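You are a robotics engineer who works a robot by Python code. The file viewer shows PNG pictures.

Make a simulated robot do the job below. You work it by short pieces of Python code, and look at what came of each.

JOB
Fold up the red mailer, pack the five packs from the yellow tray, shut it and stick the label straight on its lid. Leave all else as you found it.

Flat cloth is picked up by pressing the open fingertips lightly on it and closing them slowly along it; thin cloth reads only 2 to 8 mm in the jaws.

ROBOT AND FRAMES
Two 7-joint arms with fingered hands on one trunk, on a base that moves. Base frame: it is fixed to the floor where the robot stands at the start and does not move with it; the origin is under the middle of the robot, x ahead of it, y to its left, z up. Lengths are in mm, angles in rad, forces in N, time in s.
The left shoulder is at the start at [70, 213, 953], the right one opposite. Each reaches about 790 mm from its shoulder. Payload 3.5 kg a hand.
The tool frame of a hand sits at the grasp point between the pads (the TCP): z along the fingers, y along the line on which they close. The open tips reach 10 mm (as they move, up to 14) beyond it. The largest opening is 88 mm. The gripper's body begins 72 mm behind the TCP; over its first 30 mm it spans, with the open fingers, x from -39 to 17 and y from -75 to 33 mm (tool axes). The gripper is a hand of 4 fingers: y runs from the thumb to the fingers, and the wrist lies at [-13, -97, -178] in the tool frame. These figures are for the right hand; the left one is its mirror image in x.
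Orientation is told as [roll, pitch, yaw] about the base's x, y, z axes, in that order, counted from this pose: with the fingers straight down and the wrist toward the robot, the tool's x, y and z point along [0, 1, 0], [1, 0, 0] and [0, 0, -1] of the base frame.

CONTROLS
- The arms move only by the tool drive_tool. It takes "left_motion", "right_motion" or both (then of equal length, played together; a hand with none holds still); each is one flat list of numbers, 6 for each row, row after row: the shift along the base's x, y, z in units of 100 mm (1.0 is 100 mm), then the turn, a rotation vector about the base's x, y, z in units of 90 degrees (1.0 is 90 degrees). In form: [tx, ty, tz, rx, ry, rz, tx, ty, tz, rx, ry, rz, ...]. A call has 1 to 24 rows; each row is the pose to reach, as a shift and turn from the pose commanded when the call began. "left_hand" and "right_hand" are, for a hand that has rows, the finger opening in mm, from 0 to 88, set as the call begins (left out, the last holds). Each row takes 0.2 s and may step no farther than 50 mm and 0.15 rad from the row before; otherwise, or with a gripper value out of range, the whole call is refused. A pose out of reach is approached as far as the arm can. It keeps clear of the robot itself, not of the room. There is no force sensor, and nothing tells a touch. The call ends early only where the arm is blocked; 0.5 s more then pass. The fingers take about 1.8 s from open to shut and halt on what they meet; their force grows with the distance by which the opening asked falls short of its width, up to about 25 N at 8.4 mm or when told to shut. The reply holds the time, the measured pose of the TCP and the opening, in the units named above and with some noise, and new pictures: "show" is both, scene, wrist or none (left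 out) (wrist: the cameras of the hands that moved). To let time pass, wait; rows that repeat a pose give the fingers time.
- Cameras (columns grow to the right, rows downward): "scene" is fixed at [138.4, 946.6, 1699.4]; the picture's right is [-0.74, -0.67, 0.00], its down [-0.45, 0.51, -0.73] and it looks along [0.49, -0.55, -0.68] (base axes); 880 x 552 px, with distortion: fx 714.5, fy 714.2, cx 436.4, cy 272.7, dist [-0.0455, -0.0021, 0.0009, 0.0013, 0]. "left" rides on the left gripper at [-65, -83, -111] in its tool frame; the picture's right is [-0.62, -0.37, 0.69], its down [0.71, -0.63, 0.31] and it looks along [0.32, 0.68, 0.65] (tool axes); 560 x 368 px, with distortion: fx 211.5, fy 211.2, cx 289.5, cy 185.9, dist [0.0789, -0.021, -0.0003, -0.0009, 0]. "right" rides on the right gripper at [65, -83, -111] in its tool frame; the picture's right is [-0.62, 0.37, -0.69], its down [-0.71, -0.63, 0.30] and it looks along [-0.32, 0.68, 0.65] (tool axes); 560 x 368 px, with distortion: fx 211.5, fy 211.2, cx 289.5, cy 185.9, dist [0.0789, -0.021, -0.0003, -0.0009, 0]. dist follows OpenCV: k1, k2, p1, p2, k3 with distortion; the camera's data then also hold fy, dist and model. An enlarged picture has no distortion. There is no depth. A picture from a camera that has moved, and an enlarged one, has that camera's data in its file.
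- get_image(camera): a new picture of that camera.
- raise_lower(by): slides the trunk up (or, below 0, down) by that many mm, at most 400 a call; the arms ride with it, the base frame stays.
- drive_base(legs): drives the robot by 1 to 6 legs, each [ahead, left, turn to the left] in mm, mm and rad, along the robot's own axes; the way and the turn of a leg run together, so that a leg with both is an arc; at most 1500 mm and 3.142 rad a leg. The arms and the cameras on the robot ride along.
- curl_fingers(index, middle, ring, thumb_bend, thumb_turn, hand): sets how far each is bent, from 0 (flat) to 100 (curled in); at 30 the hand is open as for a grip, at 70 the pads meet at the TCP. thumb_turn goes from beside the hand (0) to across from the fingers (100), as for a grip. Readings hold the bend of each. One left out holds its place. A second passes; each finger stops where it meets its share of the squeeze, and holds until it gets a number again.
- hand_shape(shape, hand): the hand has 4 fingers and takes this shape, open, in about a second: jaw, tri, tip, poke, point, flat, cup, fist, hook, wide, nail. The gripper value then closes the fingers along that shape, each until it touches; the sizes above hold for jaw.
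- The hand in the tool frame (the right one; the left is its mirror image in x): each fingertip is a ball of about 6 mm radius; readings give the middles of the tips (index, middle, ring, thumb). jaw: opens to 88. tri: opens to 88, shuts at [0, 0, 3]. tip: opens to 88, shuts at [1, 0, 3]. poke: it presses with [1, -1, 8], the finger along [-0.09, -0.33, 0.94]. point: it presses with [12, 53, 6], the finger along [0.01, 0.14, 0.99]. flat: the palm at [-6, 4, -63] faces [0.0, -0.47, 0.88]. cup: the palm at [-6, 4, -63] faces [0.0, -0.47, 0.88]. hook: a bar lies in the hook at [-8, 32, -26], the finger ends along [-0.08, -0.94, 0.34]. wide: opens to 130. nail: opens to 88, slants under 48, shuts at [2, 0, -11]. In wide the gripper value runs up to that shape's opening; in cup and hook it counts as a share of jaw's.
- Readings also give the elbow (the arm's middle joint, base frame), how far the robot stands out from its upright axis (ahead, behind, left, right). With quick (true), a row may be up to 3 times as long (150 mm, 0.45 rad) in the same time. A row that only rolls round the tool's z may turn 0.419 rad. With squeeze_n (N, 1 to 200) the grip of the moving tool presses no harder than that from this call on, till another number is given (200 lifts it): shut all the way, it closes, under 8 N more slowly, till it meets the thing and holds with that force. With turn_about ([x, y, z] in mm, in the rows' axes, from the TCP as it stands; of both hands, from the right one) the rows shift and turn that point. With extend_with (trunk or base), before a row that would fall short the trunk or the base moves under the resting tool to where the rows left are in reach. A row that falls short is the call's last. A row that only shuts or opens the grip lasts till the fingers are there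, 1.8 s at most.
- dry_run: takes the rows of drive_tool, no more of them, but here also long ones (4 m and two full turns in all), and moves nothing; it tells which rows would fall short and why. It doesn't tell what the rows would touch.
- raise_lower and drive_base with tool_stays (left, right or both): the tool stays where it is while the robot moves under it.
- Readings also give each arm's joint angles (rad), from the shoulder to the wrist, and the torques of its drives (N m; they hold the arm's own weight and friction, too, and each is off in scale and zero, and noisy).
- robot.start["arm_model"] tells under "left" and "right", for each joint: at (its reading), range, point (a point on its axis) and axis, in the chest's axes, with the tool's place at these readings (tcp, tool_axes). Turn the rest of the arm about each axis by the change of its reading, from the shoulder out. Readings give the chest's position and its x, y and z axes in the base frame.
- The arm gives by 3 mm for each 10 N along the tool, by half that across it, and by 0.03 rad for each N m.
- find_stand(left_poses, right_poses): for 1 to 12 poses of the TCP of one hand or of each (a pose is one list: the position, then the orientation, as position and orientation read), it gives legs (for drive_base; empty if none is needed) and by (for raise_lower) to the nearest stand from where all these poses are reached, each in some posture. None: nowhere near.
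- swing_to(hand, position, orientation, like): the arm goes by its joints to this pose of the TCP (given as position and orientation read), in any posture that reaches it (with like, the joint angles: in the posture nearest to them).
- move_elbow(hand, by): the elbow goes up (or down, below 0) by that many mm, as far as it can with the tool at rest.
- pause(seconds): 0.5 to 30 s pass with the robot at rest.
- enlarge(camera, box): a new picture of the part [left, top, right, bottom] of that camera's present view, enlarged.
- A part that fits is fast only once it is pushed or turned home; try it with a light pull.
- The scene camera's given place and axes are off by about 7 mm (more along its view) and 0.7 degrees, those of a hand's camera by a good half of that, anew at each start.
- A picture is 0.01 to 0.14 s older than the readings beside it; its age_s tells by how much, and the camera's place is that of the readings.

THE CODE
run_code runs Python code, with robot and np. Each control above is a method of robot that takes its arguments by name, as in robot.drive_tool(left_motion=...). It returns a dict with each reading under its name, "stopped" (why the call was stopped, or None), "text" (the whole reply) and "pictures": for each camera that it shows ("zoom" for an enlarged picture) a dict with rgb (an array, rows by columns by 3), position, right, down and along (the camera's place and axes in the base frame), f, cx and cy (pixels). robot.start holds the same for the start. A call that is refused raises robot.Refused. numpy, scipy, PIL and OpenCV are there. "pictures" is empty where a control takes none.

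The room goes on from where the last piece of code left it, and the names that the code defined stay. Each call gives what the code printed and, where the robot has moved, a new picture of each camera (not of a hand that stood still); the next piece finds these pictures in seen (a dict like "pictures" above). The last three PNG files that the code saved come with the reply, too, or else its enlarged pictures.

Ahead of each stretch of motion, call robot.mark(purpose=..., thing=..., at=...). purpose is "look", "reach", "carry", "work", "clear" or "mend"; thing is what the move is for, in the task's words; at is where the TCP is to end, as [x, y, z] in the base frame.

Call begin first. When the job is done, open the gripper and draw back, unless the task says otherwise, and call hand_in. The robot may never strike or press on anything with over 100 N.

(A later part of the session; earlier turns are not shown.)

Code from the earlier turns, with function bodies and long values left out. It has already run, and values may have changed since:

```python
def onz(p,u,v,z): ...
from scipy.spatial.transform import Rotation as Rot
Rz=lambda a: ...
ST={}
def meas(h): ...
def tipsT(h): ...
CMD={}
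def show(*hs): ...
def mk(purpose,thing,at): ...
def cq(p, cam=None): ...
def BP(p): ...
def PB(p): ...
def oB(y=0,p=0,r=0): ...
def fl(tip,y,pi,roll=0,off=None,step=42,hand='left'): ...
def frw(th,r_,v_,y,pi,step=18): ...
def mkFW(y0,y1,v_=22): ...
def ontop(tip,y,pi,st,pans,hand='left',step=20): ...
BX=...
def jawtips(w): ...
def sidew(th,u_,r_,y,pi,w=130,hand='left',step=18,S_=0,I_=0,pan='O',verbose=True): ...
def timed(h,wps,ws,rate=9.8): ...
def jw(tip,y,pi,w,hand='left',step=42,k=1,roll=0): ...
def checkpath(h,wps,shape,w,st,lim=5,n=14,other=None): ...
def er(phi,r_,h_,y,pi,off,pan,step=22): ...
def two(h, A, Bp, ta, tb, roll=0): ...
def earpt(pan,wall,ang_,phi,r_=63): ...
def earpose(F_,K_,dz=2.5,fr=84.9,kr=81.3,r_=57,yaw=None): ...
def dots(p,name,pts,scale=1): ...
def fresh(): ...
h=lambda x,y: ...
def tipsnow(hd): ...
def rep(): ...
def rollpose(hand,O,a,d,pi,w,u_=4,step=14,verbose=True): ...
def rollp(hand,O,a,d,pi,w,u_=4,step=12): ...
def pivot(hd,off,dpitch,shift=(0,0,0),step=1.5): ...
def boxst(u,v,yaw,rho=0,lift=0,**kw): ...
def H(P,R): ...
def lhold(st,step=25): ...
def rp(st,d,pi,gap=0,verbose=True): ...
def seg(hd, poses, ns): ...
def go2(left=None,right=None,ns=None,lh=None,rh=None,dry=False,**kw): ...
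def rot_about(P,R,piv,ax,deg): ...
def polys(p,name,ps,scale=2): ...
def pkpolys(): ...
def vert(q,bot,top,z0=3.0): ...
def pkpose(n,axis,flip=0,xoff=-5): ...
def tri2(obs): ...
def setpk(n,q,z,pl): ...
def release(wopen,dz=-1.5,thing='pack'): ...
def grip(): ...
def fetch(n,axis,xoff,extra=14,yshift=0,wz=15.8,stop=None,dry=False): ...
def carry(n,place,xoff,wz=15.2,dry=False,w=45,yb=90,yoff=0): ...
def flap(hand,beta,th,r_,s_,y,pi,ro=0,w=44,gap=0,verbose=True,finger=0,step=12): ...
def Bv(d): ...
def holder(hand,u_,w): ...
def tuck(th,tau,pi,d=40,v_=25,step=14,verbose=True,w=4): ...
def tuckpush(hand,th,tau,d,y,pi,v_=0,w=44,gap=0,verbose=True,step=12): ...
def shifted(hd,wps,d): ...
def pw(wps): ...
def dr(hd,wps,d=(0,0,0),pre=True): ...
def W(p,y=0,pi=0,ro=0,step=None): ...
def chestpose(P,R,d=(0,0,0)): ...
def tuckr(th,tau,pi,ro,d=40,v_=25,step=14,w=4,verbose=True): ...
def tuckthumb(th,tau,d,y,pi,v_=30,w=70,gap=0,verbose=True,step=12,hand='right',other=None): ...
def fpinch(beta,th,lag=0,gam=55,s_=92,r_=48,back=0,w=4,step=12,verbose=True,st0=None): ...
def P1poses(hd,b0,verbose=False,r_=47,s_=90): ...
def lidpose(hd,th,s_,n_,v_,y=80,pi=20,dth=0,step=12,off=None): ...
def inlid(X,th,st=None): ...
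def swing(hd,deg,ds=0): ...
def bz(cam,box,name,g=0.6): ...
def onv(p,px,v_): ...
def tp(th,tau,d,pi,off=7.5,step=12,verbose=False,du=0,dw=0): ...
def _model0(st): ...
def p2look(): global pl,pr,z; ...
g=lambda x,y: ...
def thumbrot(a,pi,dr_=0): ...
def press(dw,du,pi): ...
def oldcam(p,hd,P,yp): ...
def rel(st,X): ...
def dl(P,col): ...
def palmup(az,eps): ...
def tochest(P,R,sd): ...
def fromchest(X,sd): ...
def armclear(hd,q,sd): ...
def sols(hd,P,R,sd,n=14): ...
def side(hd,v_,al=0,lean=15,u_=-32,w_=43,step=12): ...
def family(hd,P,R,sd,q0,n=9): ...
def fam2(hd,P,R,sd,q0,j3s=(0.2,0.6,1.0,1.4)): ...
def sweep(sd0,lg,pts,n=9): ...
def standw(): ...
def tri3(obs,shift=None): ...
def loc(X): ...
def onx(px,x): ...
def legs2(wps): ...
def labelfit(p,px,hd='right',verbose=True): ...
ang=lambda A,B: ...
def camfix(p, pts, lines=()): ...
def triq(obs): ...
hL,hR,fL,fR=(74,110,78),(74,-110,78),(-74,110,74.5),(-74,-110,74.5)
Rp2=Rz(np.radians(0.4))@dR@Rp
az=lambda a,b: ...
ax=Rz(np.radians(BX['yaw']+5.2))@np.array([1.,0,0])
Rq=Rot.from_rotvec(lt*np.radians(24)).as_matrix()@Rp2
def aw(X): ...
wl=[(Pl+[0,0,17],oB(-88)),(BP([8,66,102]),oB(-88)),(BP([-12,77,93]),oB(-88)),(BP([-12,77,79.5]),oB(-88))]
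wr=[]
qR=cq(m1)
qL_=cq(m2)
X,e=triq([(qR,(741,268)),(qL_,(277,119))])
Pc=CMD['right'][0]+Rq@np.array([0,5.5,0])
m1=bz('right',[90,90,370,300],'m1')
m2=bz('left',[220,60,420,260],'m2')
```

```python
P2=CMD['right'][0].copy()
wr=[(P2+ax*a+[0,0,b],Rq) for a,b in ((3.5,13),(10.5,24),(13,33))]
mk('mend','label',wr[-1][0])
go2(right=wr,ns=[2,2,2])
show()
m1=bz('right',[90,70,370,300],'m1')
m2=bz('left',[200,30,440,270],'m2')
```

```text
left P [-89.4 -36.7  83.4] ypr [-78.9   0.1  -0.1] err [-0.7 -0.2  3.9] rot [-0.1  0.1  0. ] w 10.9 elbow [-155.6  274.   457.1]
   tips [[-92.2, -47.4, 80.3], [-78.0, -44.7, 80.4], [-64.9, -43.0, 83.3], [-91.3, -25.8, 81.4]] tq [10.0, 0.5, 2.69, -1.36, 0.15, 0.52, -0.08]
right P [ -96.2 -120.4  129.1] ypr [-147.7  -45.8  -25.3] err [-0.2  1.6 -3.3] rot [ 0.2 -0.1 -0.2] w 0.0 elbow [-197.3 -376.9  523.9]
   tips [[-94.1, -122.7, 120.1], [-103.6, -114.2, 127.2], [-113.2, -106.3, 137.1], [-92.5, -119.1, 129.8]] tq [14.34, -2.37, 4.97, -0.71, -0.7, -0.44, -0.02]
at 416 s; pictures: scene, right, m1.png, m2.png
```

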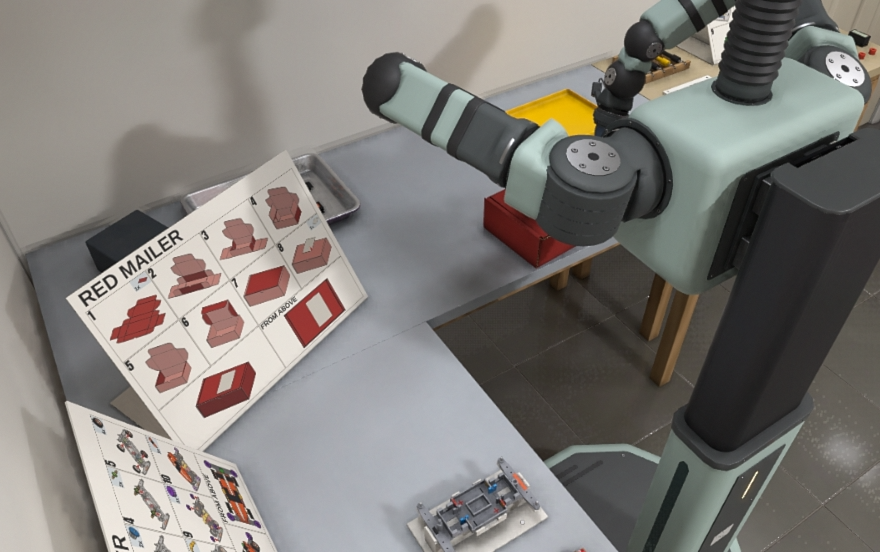

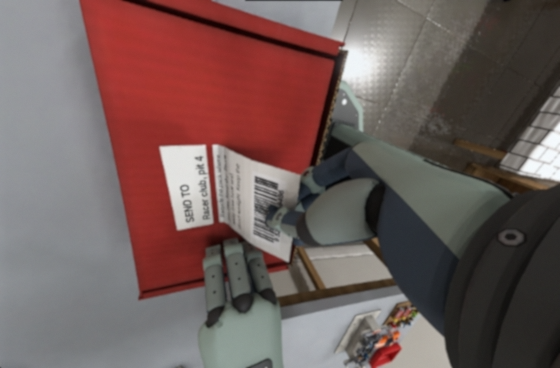

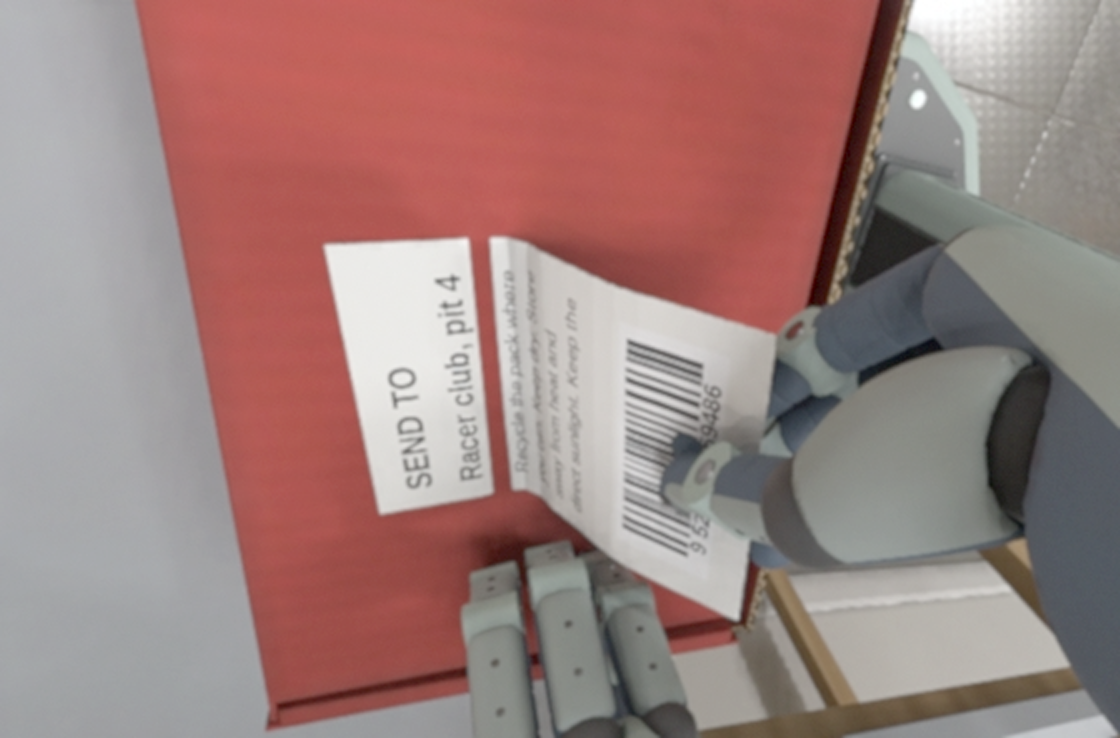

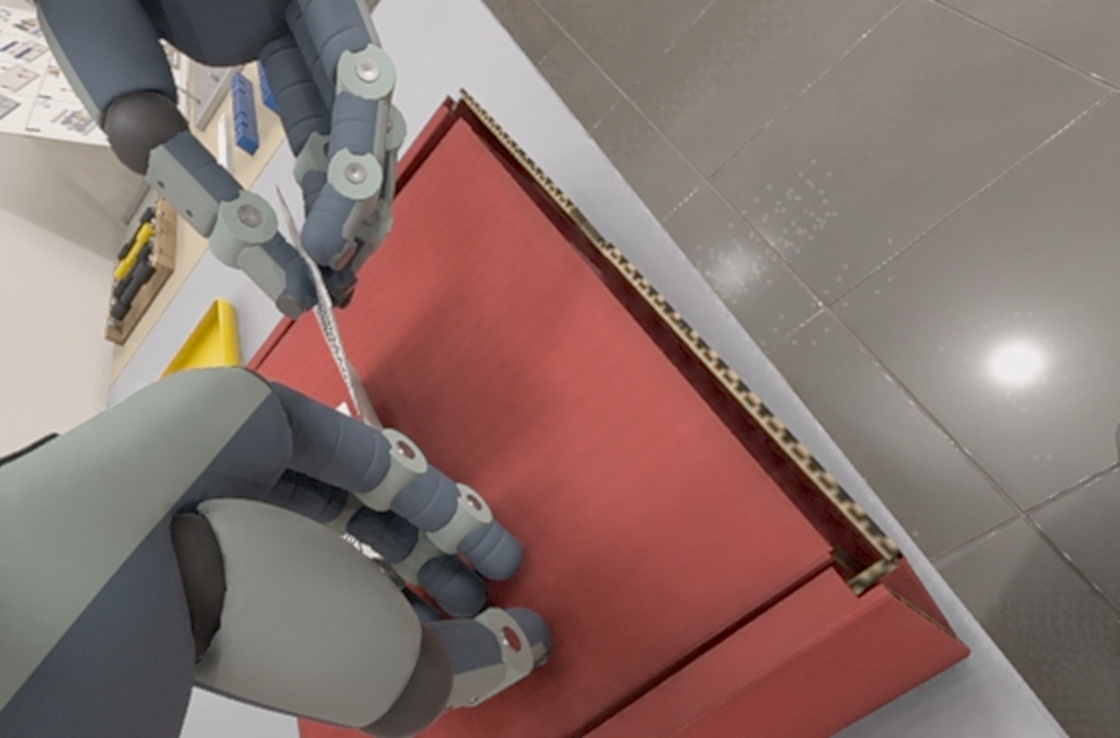

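```python
qR=cq(m1); qL_=cq(m2)
print('front',[PB(onz(qR,*h(*a),74.5)).round(1).tolist() for a in ((880,0),(741,620))],'hinge',[PB(onz(qR,*h(*a),78)).round(1).tolist() for a in ((136,0),(272,706))])
for k,a,z in (('FR',(324,244),77.8),('FL',(380,514),77.8),('R3',(469,238),77),('L3',(493,494),77)): print(k,PB(onz(qR,*h(*a),z)).round(1))
print('left cam front',[PB(onz(qL_,*h(*a),74.5)).round(1).tolist() for a in ((459,120),(831,552))])
print('R tips',[PB(x).round(1).tolist() for x in tipsT('right')])
```

```text
front [[-87.6, -102.1, 74.5], [-77.2, 112.1, 74.5]] hinge [[63.4, -85.7, 78.0], [74.8, 100.3, 78.0]]
FR [ 41.1 -41.   77.8]
FL [38.8 34.7 77.8]
R3 [ 11.6 -42.   77. ]
L3 [ 9.9 33.6 77. ]
left cam front [[-85.6, -104.1, 74.5], [-72.6, 110.2, 74.5]]
R tips [[-31.0, -7.3, 120.1], [-39.0, 2.6, 127.2], [-47.2, 11.9, 137.1], [-28.8, -3.9, 129.8]]
at 416 s; pictures: none, as the robot has not moved
```

```python
J32=BP([2,-4.3,77]); pin=BP([-30,-5.6,125])
c=BP([-5.7,-0.7,0]); BX['u'],BX['v'],BX['yaw']=float(c[0]),float(c[1]),5.8
lt=Rz(np.radians(5.8+5))@np.array([0,1.,0]); ax=Rz(np.radians(5.8+5))@np.array([1.,0,0])
P3,R3=CMD['right']
def arc(deg,ext):
    Rr=Rot.from_rotvec(lt*np.radians(deg)).as_matrix(); d=Rr@(pin-J32); d/=np.linalg.norm(d)
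    return (J32+Rr@(P3-J32)+d*ext,Rr@R3)
wr=[arc(4,-1),arc(22,-1),arc(22,7)]
Pl=CMD['left'][0]+[0,0,-3.5]; Rl=CMD['left'][1]
assert go2(left=[(Pl,Rl)]*3,right=wr,ns=[1,3,3],dry=True)
mk('mend','label',wr[-1][0])
go2(left=[(Pl,Rl)]*3,right=wr,ns=[1,3,3])
show()
m1=bz('right',[90,70,370,300],'m1')
m2=bz('left',[200,30,480,300],'m2')
```

```text
7 rows: every row is in reach
left P [-89.3 -37.8  84.7] ypr [-78.8   0.1  -0.1] err [-0.7 -1.3  8.7] rot [-0.1  0.   0.1] w 9.7 elbow [-152.8  268.4  459.9]
   tips [[-92.4, -49.8, 81.8], [-77.9, -48.0, 82.1], [-64.9, -44.0, 84.6], [-92.7, -26.8, 82.4]] tq [7.2, -0.05, 0.49, -1.44, 0.51, 0.91, -0.25]
right P [ -75.9 -118.   145.3] ypr [-152.7  -24.8  -34. ] err [-1.4 -0.1 -2.9] rot [-0.  -0.  -0.1] w 0.0 elbow [-168.  -322.3  520.5]
   tips [[-76.8, -122.2, 137.3], [-84.1, -110.9, 146.2], [-86.4, -103.1, 156.6], [-72.4, -115.5, 145.3]] tq [16.09, -1.84, 4.08, -2.42, -0.17, -0.22, 0.11]
at 417 s; pictures: scene, right, m1.png, m2.png
```

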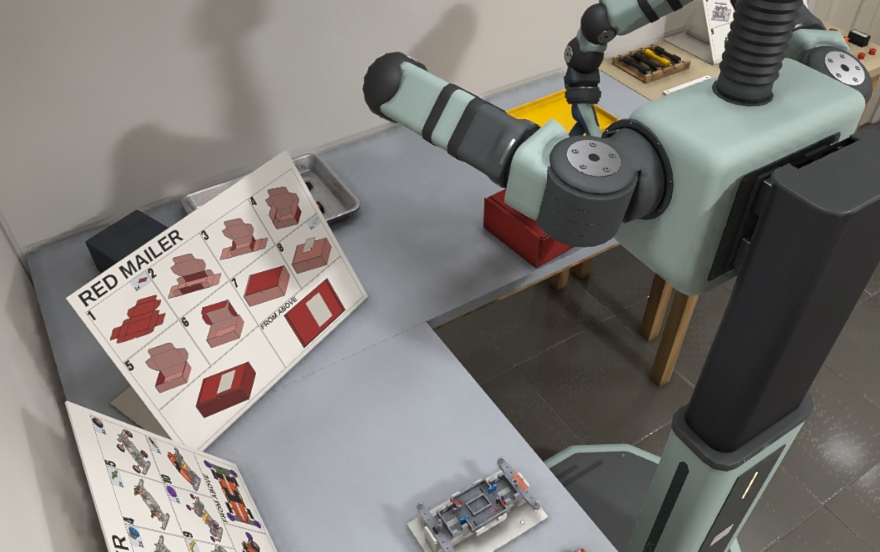

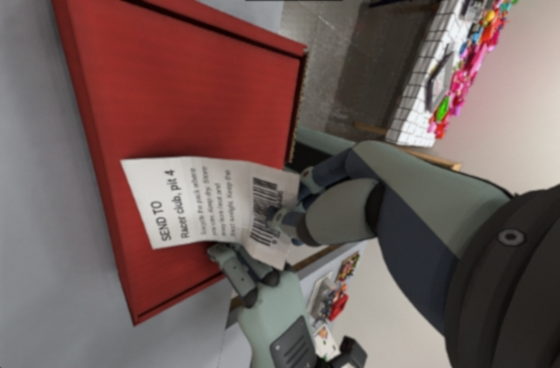

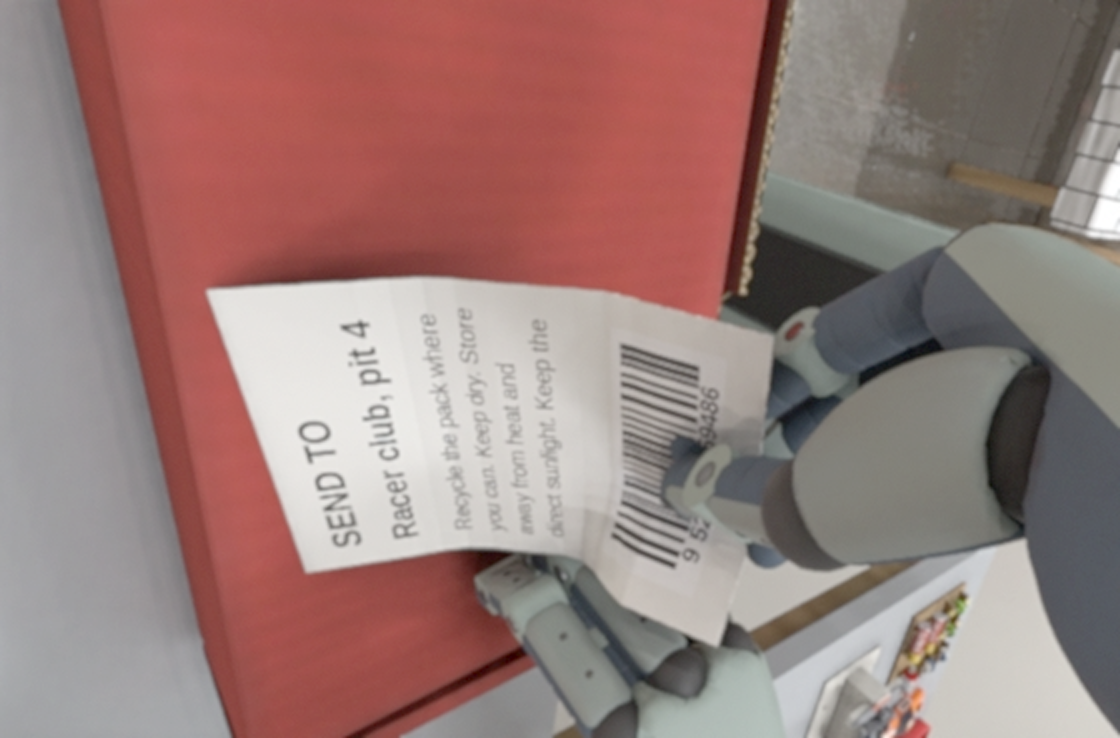

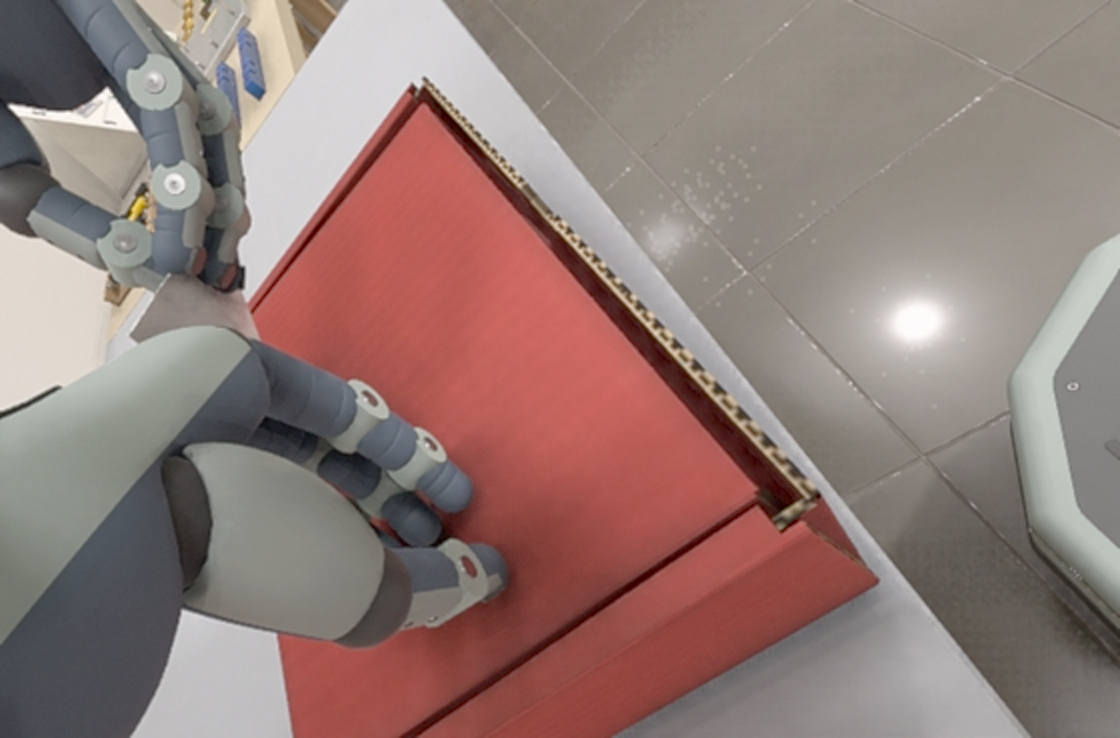

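```python
Rp3=Rz(np.radians(-6.5))@Rp2
def Rpit(d,R=None): return Rot.from_rotvec(Bv([0,1,0])*np.radians(d)).as_matrix()@(Rp3 if R is None else R)
print(PB(CMD['right'][0]))
wr=[(BP([-11,-1,160]),Rpit(31,Rz(np.radians(-2))@Rp2)),(BP([-20,1,160]),Rpit(15,Rz(np.radians(-5))@Rp2)),(BP([-26,1,151]),Rp3)]
wl=[(BP([-3,82,105]),oB(-86)),(BP([35,84,135]),oB(-85)),(BP([58,78,145]),oB(-85))]
assert go2(left=wl,right=wr,ns=[3,3,3],dry=True)
mk('mend','label',wr[-1][0])
go2(left=wl,right=wr,ns=[3,3,3],lh=24)
show(); print(ST['right_joint angles'])
f1=bz('right',[100,0,420,300],'f1')
f2=bz('left',[240,30,560,310],'f2')
```

```text
[ -4.8  -5.2 148.2]
9 rows: every row is in reach
left P [-22.  -27.7 146.1] ypr [-79.   -0.2  -0.1] err [-1.6  1.1  1.1] rot [0.1 0.1 0.2] w 25.1 elbow [-154.3  271.6  495.3]
   tips [[-24.1, -46.1, 142.4], [-10.2, -44.0, 143.0], [4.1, -40.7, 145.9], [-25.6, -9.5, 143.6]] tq [12.2, -0.04, 5.67, -1.97, -0.6, 0.15, 0.03]
right P [ -96.  -114.7  148.9] ypr [-137.3  -67.3   -5.6] err [ 0.1 -0.9 -2.1] rot [-0.1 -0.  -0.1] w 0.0 elbow [-214.4 -415.6  503. ]
   tips [[-91.1, -118.2, 142.1], [-102.5, -106.6, 143.9], [-112.2, -100.5, 151.6], [-93.6, -112.5, 151.7]] tq [11.9, -2.76, 4.33, -0.25, -0.62, 0.2, 0.09]
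[1.96, 0.73, 0.721, 2.353, 0.456, 0.421, 2.039]
at 420 s; pictures: scene, right, left, f1.png, f2.png
```

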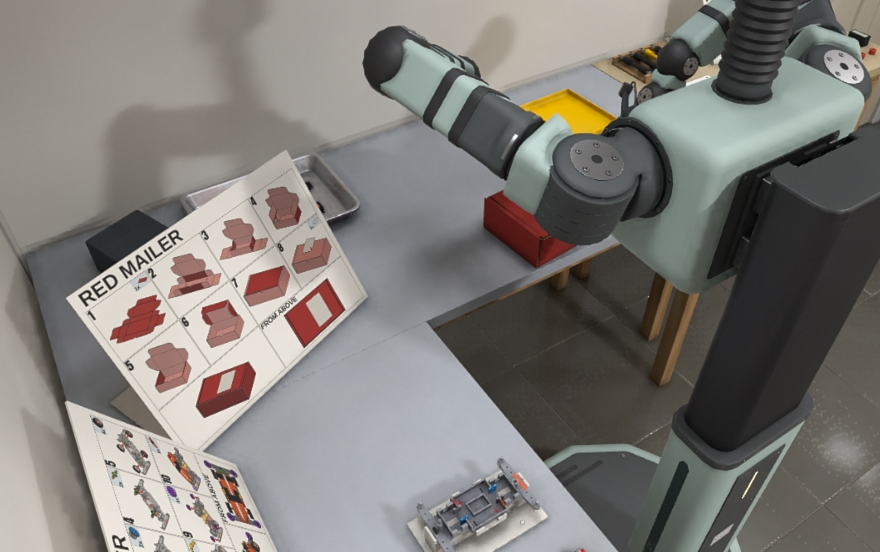

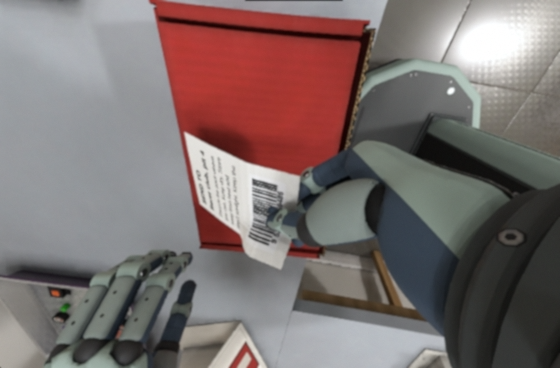

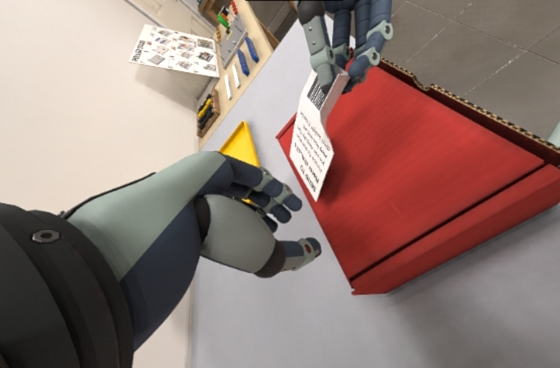

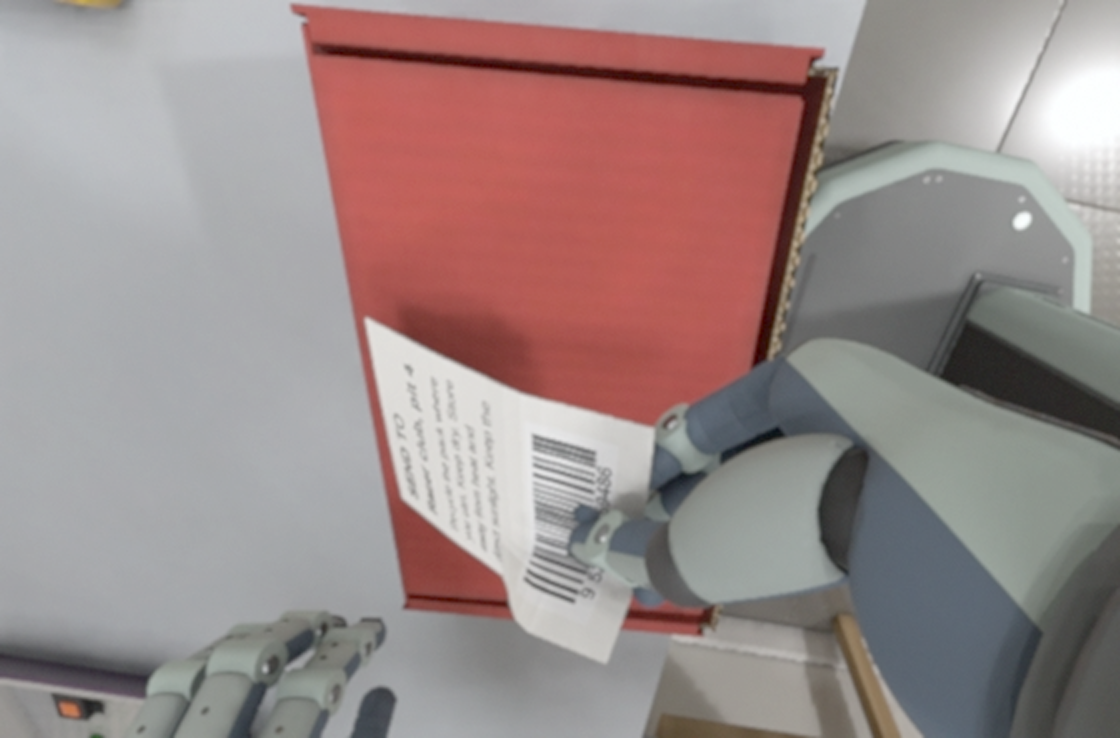

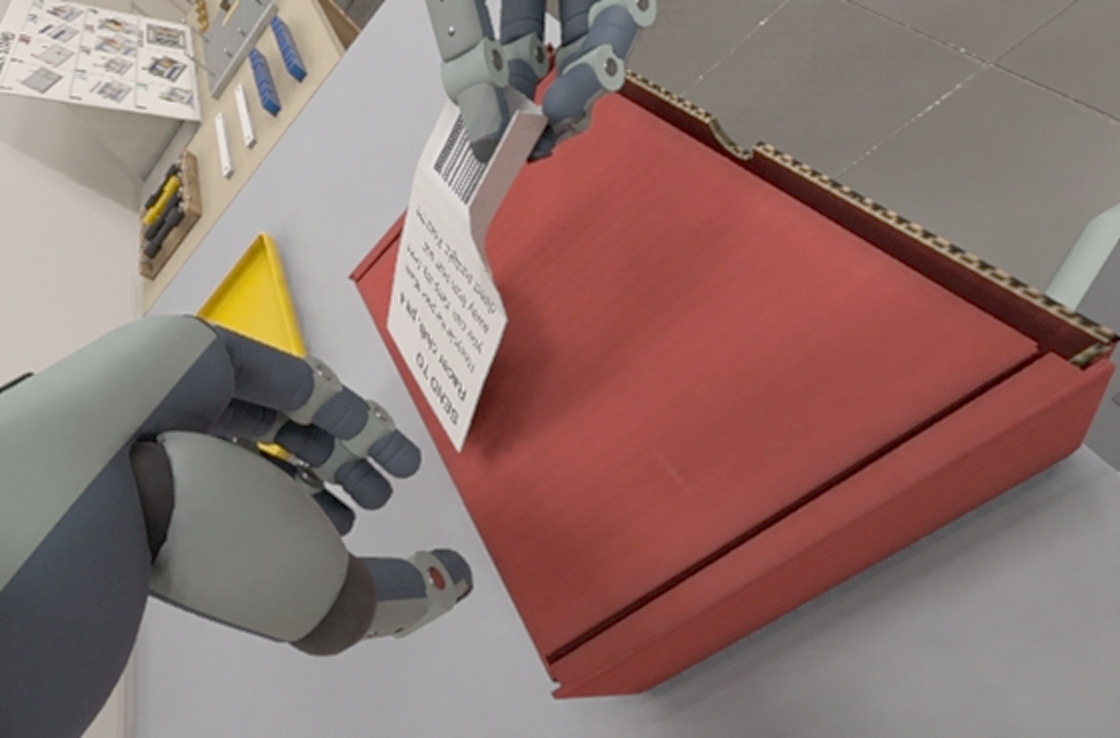

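```python
obR={'hR':((311,54),78),'fR':((803,99),74.5),'hL':((405,596),78),'fL':((703,619),74.5)}
obL={'hR':((356,281),78),'hL':((548,660),78),'fL':((1038,347),74.5),'f0':((622,96),74.5)}
XR={k:onz(cq(f1),*h(*a),z) for k,(a,z) in obR.items()}; XL={k:onz(cq(f2),*h(*a),z) for k,(a,z) in obL.items()}
print({k:PB(v).round(1).tolist() for k,v in XR.items()}); print({k:PB(v).round(1).tolist() for k,v in XL.items()})
print('yaw',az(XR['hR'],XR['fR']),az(XR['hL'],XR['hR'])-90,az(XR['fL'],XR['fR'])-90,az(XL['hL'],XL['hR'])-90,az(XL['hL'],XL['fL']))
c=np.mean(list(XR.values()),0); BX['u'],BX['v']=float(c[0]),float(c[1]); BX['yaw']=float(np.mean([az(XR['hL'],XR['hR'])-90,az(XR['fL'],XR['fR'])-90,az(XL['hL'],XL['hR'])-90]))
print(BX['u'],BX['v'],BX['yaw'])
qR=camfix(f1,[(hR,(311,54)),(fR,(803,99)),(hL,(405,596)),(fL,(703,619))])
qL_=camfix(f2,[(hL,(548,660)),(fL,(1038,347)),(hR,(356,281))],[(fL,fR,(622,96))])
LL={}
for k,a,b in (('FR',(365,317),(388,326)),('FL',(401,499),(459,451)),('NL',(607,662),(547,119)),('L2',(500,574),(507,318))):
    X,e=triq([(qR,a),(qL_,b)]); LL[k]=PB(X); print(k,PB(X).round(1),e,'raw',PB(triq([(cq(f1),a),(cq(f2),b)])[0]).round(1))
print('TCP',PB(meas('right')[0]),'tips',[PB(x).round(1).tolist() for x in tipsT('right')])
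```

```text
{'hR': [71.3, -112.6, 78.0], 'fR': [-75.5, -111.0, 74.5], 'hL': [73.5, 105.7, 78.0], 'fL': [-75.1, 107.1, 74.5]}
{'hR': [72.4, -111.7, 78.0], 'hL': [73.2, 109.1, 78.0], 'fL': [-72.2, 108.5, 74.5], 'f0': [-74.0, -58.2, 74.5]}
yaw 5.2 5.200000000000003 5.700000000000003 5.599999999999994 6.0
-71.37868033730302 -115.06922225536658 5.5
right [ 0.  -0.5  1.4] [-0.1  0.   0.1] res [0.0, 0.3, 0.3, -0.5, 0.5, 0.4, -1.1, -0.0]
left [-1.9 -1.9  3.3] [ 0.4 -0.1 -0. ] res [-0.9, -1.3, 0.8, 0.1, -0.1, 1.0, 0.7]
FR [ 59.5 -38.1  99. ] [0.3, 0.3] raw [ 60.8 -37.3  96.9]
FL [59.4 37.6 94.9] [0.2, 0.2] raw [60.6 38.7 92.9]
NL [-31.9  34.8 167.2] [1.5, 1.5] raw [-30.7  36.2 165.2]
L2 [  9.1  38.7 131.3] [0.7, 0.7] raw [ 10.4  40.1 129.3]
TCP [-24.5   2.7 148.9] tips [[-20.0, -1.2, 142.1], [-30.2, 11.4, 143.9], [-39.2, 18.4, 151.6], [-21.8, 4.7, 151.7]]
at 420 s; pictures: none, as the robot has not moved
```

```python
Rp4=Rot.from_rotvec(Bv([1,0,0])*np.radians(2.8)).as_matrix()@Rp3
Rp4=Rz(np.radians(-0.1))@Rp4
e_=np.array([-0.8,0,-1.8])
wr=[(BP([u,0.2,w])-e_,Rpit(p_,Rp4)) for u,w,p_ in ((-27,132,5),(-32,117,14),(-34.5,106,20),(-35.5,99,22))]
wl=[(BP([52,52,136]),oB(-85)),(BP([44,24,125]),oB(-85)),(BP([37,6,112]),oB(-85)),(BP([35,-1,100]),oB(-85))]
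# spacing between the hands at the end, with the right thumb opened
Pr_,Rr_=wr[-1]; Pl_,Rl_=wl[-1]
for n,t in dict(thumb=[0,-18,3],thumbIP=[0,-28,-14],thumbMCP=[0,-42,-50],cam=[65,-83,-111],wrist=[-13,-97,-178],palm=[17,-75,-90]).items(): print('R',n,PB(Pr_+Rr_@np.array(t)).round(0))
for n,t in dict(idx=[-5,18,3],idxPIP=[-8,33,-27],idxMCP=[-12,30,-66],ringMCP=[32,30,-66],cam=[-65,-83,-111],wrist=[13,-97,-178]).items(): print('L',n,PB(Pl_+Rl_@np.array(t)).round(0))
go2(left=wl,right=wr,ns=[3,2,2,2],dry=True)
```

```text
R thumb [-22.   5. 113.]
R thumbIP [-24.  -4. 130.]
R thumbMCP [-33. -25. 161.]
R cam [   2. -104.  206.]
R wrist [-68. -88. 281.]
R palm [-21. -57. 204.]
L idx [ 32. -19.  97.]
L idxPIP [ 30. -35. 127.]
L idxMCP [ 26. -32. 166.]
L ringMCP [ 69. -28. 166.]
L cam [-37.  76. 211.]
L wrist [ 39.  97. 278.]
9 rows: every row is in reach
at 420 s; pictures: scene
```

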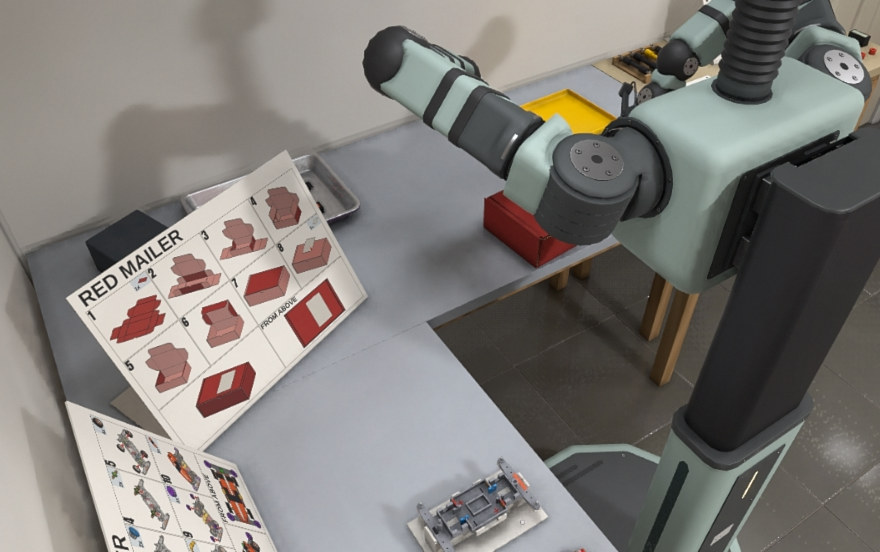

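```python
mk('mend','label',wr[-1][0])
go2(left=wl,right=wr,ns=[3,2,2,2])
show()
g1=bz('right',[70,60,370,340],'g1')
g2=bz('left',[220,80,480,340],'g2')
print(PB(meas('right')[0]),PB(meas('left')[0]))
```

```text
left P [ -35.9 -112.2   99.8] ypr [-79.5  -0.    0.1] err [ 0.6  0.5 -0.2] rot [ 0.  -0.1 -0. ] w 25.1 elbow [-141.6  199.1  457.1]
   tips [[-38.1, -130.6, 96.1], [-24.2, -128.6, 96.8], [-9.9, -125.4, 99.7], [-39.3, -93.9, 97.2]] tq [12.79, 0.85, 5.43, -1.66, -0.6, 0.06, 0.01]
right P [-105.8 -117.5   99.4] ypr [-158.2  -48.6  -29. ] err [ 0.2  0.8 -1.4] rot [ 0.  -0.1 -0.1] w 0.0 elbow [-197.6 -396.7  491.5]
   tips [[-104.1, -119.0, 92.6], [-112.7, -109.2, 97.2], [-120.4, -103.6, 107.8], [-102.4, -115.3, 101.1]] tq [12.59, -1.52, 4.03, -0.67, -0.62, -0.07, 0.07]
[-34.4   0.9  99.4] [35.6 -0.6 99.8]
at 423 s; pictures: scene, right, left, g1.png, g2.png
```

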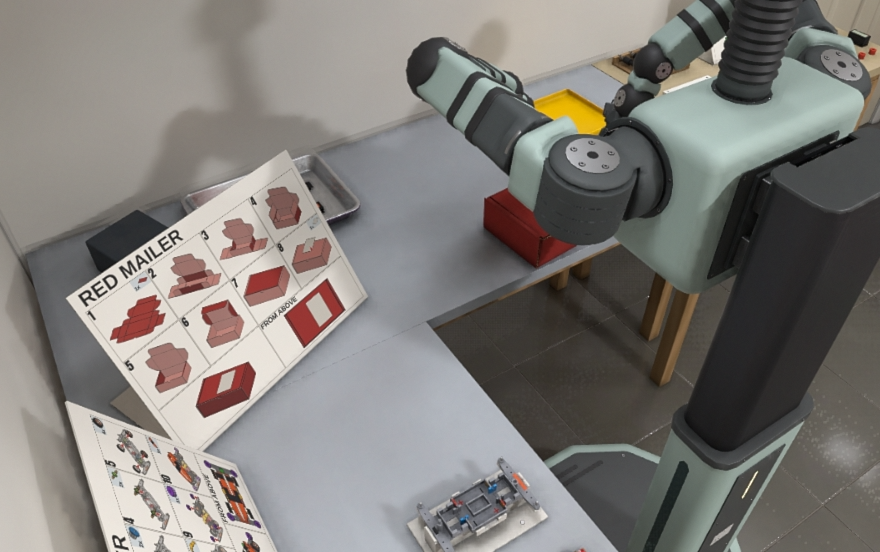

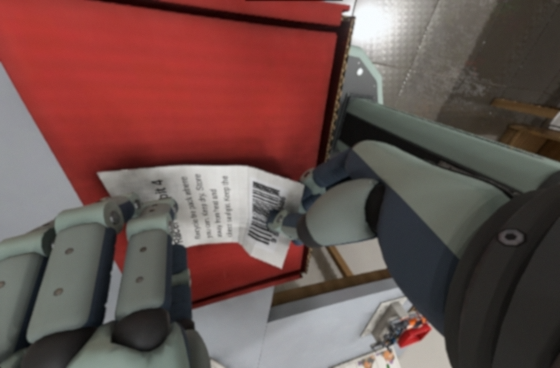

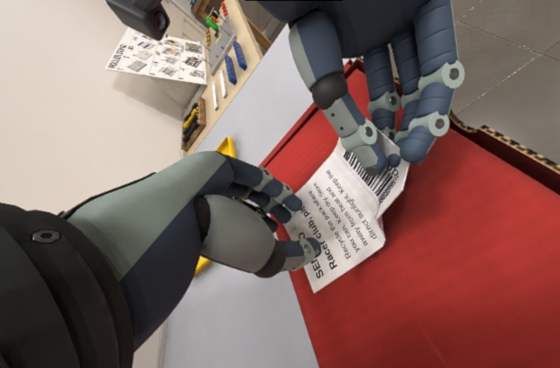

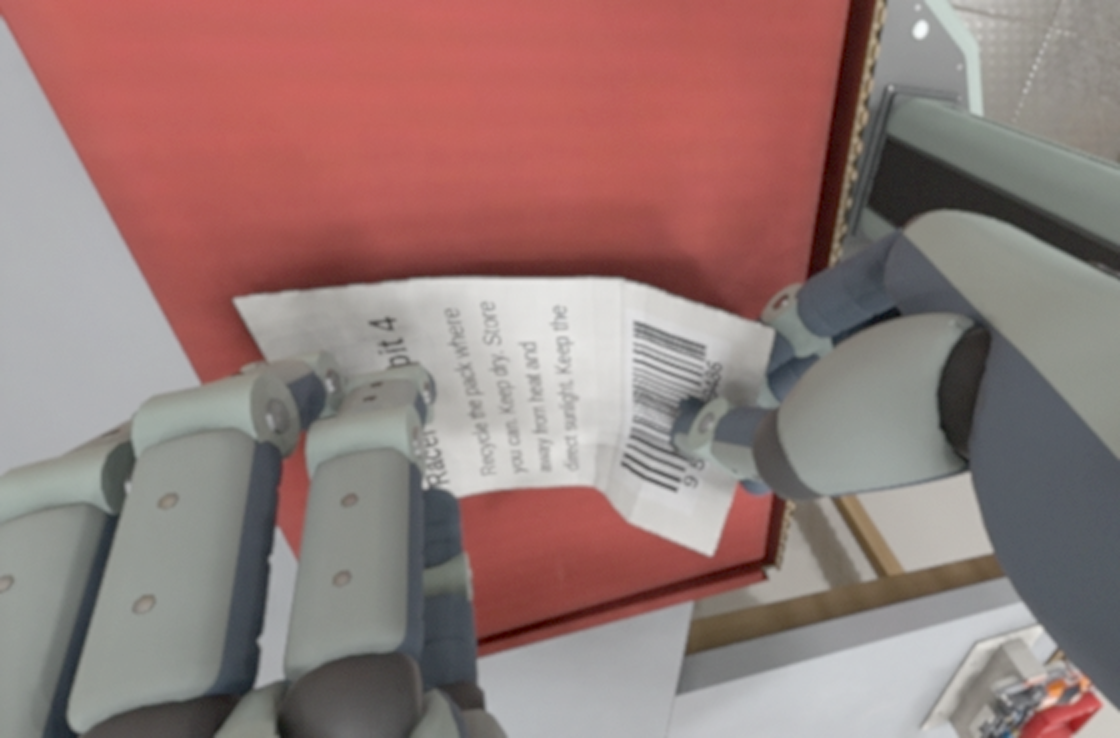

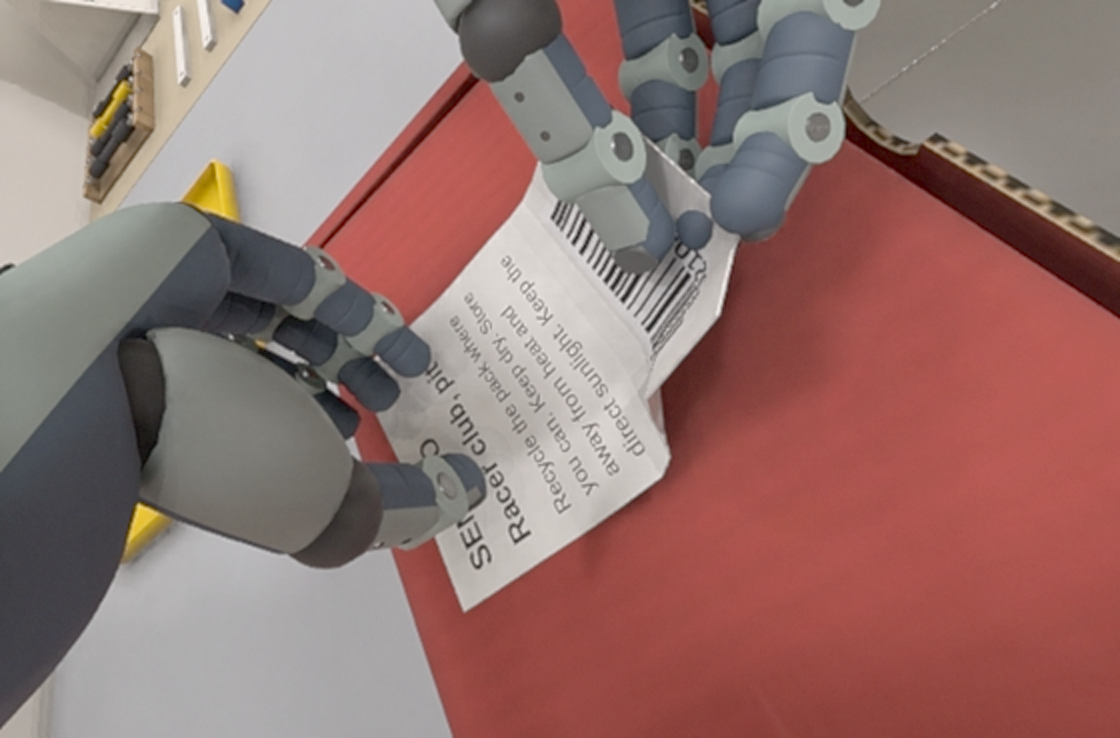

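```python
qR=cq(g1); qL_=cq(g2)
print('R hinge',[PB(onz(qR,*h(*a),78)).round(1).tolist() for a in ((0,15),(203,384),(297,556))],'front',[PB(onz(qR,*h(*a),74.5)).round(1).tolist() for a in ((851,0),(806,275),(764,560))])
print('R left edge',[PB(onz(qR,*h(*a),z)).round(1).tolist() for a,z in (((480,640),77),((764,560),74.5))])
for k,a,z in (('FR',(232,298),77.8),('R3',(420,277),78),('R3',(420,277),80),('R2',(620,279),80),('R2',(620,279),83)): print('R',k,PB(onz(qR,*h(*a),z)).round(1))
print('L hinge',[PB(onz(qL_,*h(*a),78)).round(1).tolist() for a in ((394,550),(453,737))])
for k,a,z in (('FL',(465,612),77.8),('Fmid',(380,420),77.8),('L3',(585,530),78),('L2',(662,476),80)): print('L',k,PB(onz(qL_,*h(*a),z)).round(1))
```

```text
R hinge [[74.4, -87.5, 78.0], [74.0, -15.7, 78.0], [73.8, 44.7, 78.0]] front [[-74.3, -96.7, 74.5], [-73.4, -26.3, 74.5], [-73.9, 107.7, 74.5]]
R left edge [[36.6, 107.7, 77.0], [-73.9, 107.7, 74.5]]
R FR [ 62.1 -36.   77.8]
R R3 [ 26.4 -37.4  78. ]
R R3 [ 26.  -38.4  80. ]
R R2 [-18.2 -33.4  80. ]
R R2 [-17.8 -35.   83. ]
L hinge [[73.8, 12.0, 78.0], [74.6, 57.3, 78.0]]
L FL [58.9 35.9 77.8]
L Fmid [ 63.  -24.9  77.8]
L L3 [20.5 35.7 78. ]
L L2 [-1.2 35.9 80. ]
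at 423 s; pictures: none, as the robot has not moved
```

```python
g3=bz('right',[90,150,260,262],'g3',g=0.8)
g4=bz('left',[270,150,420,300],'g4',g=0.8)
```

```text
at 423 s; pictures: g3.png, g4.png
```

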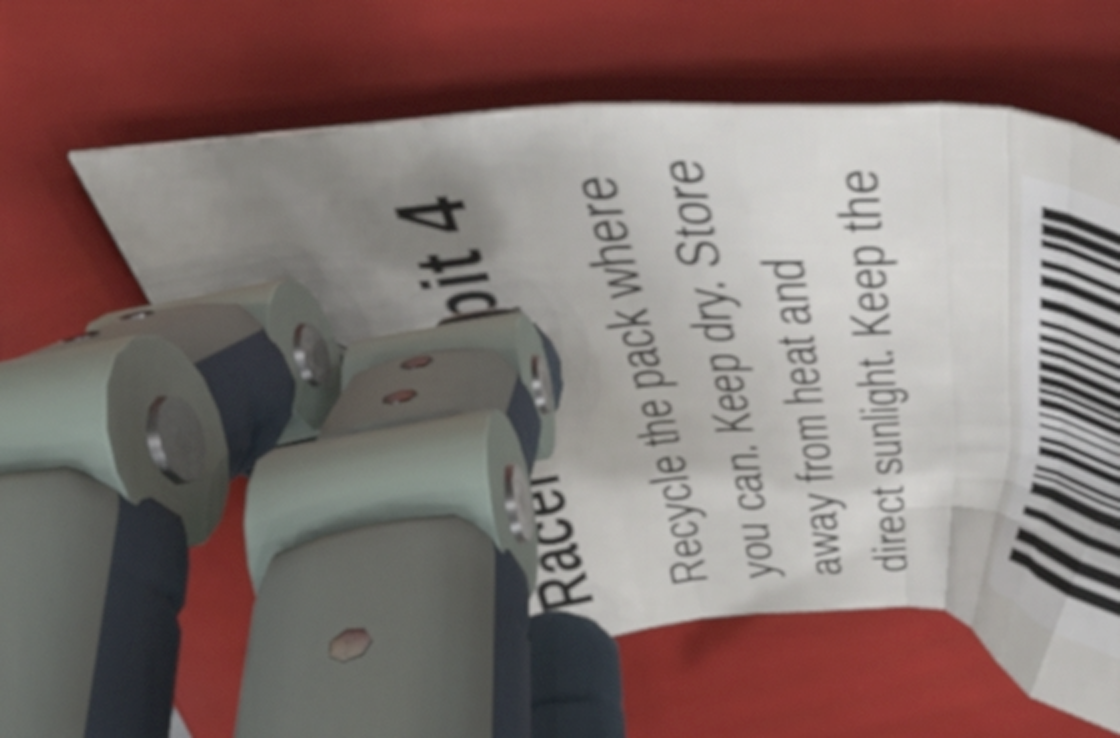

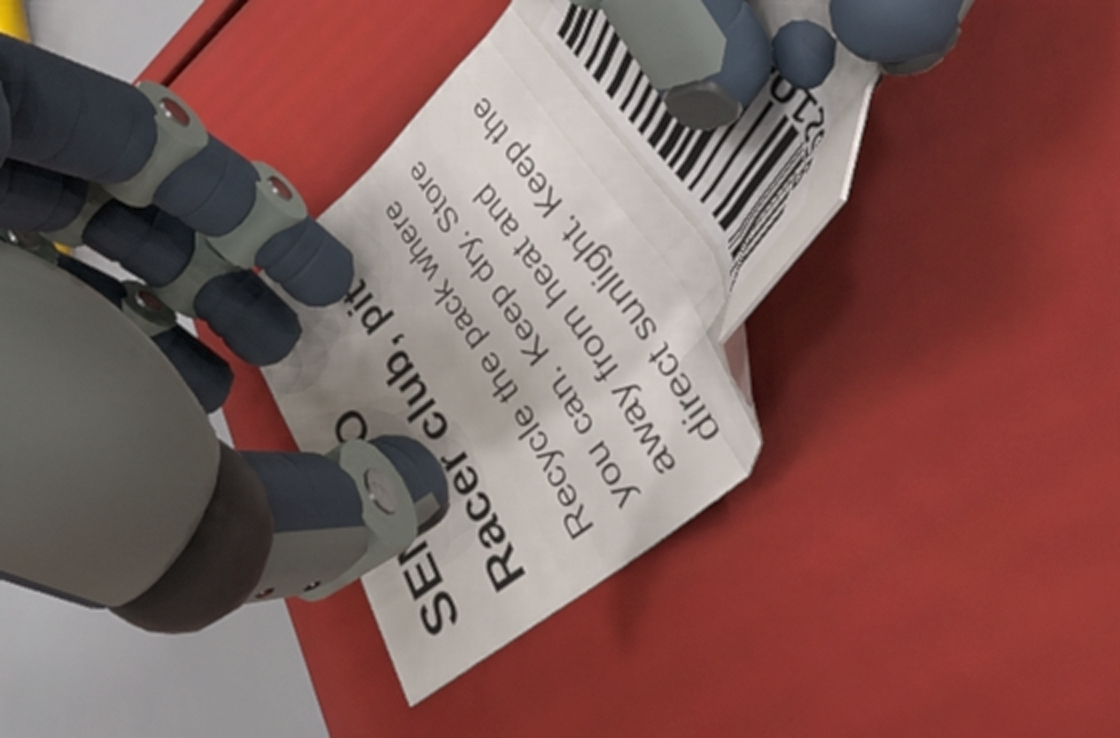

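```python
qR=cq(g3); qL_=cq(g4)
F={}
for k,a,b in (('Rec',(687,582),(576,538)),('where',(599,178),(392,203)),('you',(762,576),(628,503)),('Store',(687,160),(414,162)),('dir',(893,571),(711,437)),('the',(862,171),(480,98)),('away',(830,574),(666,471)),('and',(792,260),(487,189))):
    X,e=triq([(qR,a),(qL_,b)]); F[k]=PB(X); print(k,PB(X).round(1),e)
for a,b in (('Rec','where'),('you','Store'),('away','and'),('dir','the')):
    d=F[a]-F[b]; print(a,'yaw',round(np.degrees(np.arctan2(-d[0],d[1])),1),'roll',round(np.degrees(np.arctan2(d[2],d[1])),1))
d=F['Rec']-F['dir']; print('margin dir',d,np.degrees(np.arctan2(d[1],d[0])))
```

```text
Rec [23.1 29.2 76.5] [1.1, 1.1]
where [ 21.4 -30.9  82.8] [0.7, 0.7]
you [14.3 29.6 77.2] [0.7, 0.7]
Store [ 13.5 -32.8  84.4] [0.9, 0.9]
dir [-0.8 29.7 80.2] [0.8, 0.8]
the [ -2.3 -31.1  86.7] [0.7, 0.7]
away [ 6.7 29.6 79. ] [1.0, 1.0]
and [  5.6 -19.5  83.3] [0.9, 0.9]
Rec yaw -1.7 roll -5.9
you yaw -0.8 roll -6.6
away yaw -1.3 roll -5.0
dir yaw -1.4 roll -6.1
margin dir [23.9 -0.6 -3.7] -1.3648300541891512
at 423 s; pictures: none, as the robot has not moved
```

```python
Rr=Rot.from_rotvec(Bv([1,0,0])*np.radians(5)).as_matrix()@CMD['right'][1]
Pr=CMD['right'][0]+Bv([-1.8,-0.5,-1])
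wl=[(BP([34.5,-0.5,97]),oB(-85)),(BP([34,-0.5,80.5]),oB(-85)),(BP([34,-0.5,80.5]),oB(-85))]
mk('work','label',wl[-1][0])
go2(left=wl,right=[(Pr,Rr)]*3,ns=[2,4,1])
show()
g1=bz('right',[70,60,370,340],'g1')
g2=bz('left',[220,80,480,340],'g2')
print(PB(meas('right')[0]),PB(meas('left')[0]))
```

```text
left P [ -36.8 -112.4   85.2] ypr [-79.5   0.1   0.2] err [ 0.6 -0.1  4.7] rot [-0.1 -0.2 -0. ] w 25.5 elbow [-141.5  199.2  445.3]
   tips [[-39.1, -130.8, 81.5], [-25.0, -127.9, 82.2], [-10.9, -125.6, 85.2], [-40.3, -94.1, 82.6]] tq [8.83, 0.04, 1.34, -1.12, 0.3, 0.36, -0.11]
right P [-109.7 -119.    97.8] ypr [-163.6  -50.   -36.5] err [-2.  -0.1 -2. ] rot [ 0.1 -0.2  0.1] w 0.0 elbow [-206.8 -414.5  480.5]
   tips [[-107.8, -120.6, 90.5], [-117.6, -111.3, 96.8], [-124.7, -104.4, 107.3], [-106.8, -116.7, 100.8]] tq [13.07, -2.57, 4.64, 0.34, -0.62, -0.14, 0.11]
[-38.5  -0.2  97.8] [34.6 -0.7 85.2]
at 425 s; pictures: scene, right, left, g1.png, g2.png
```

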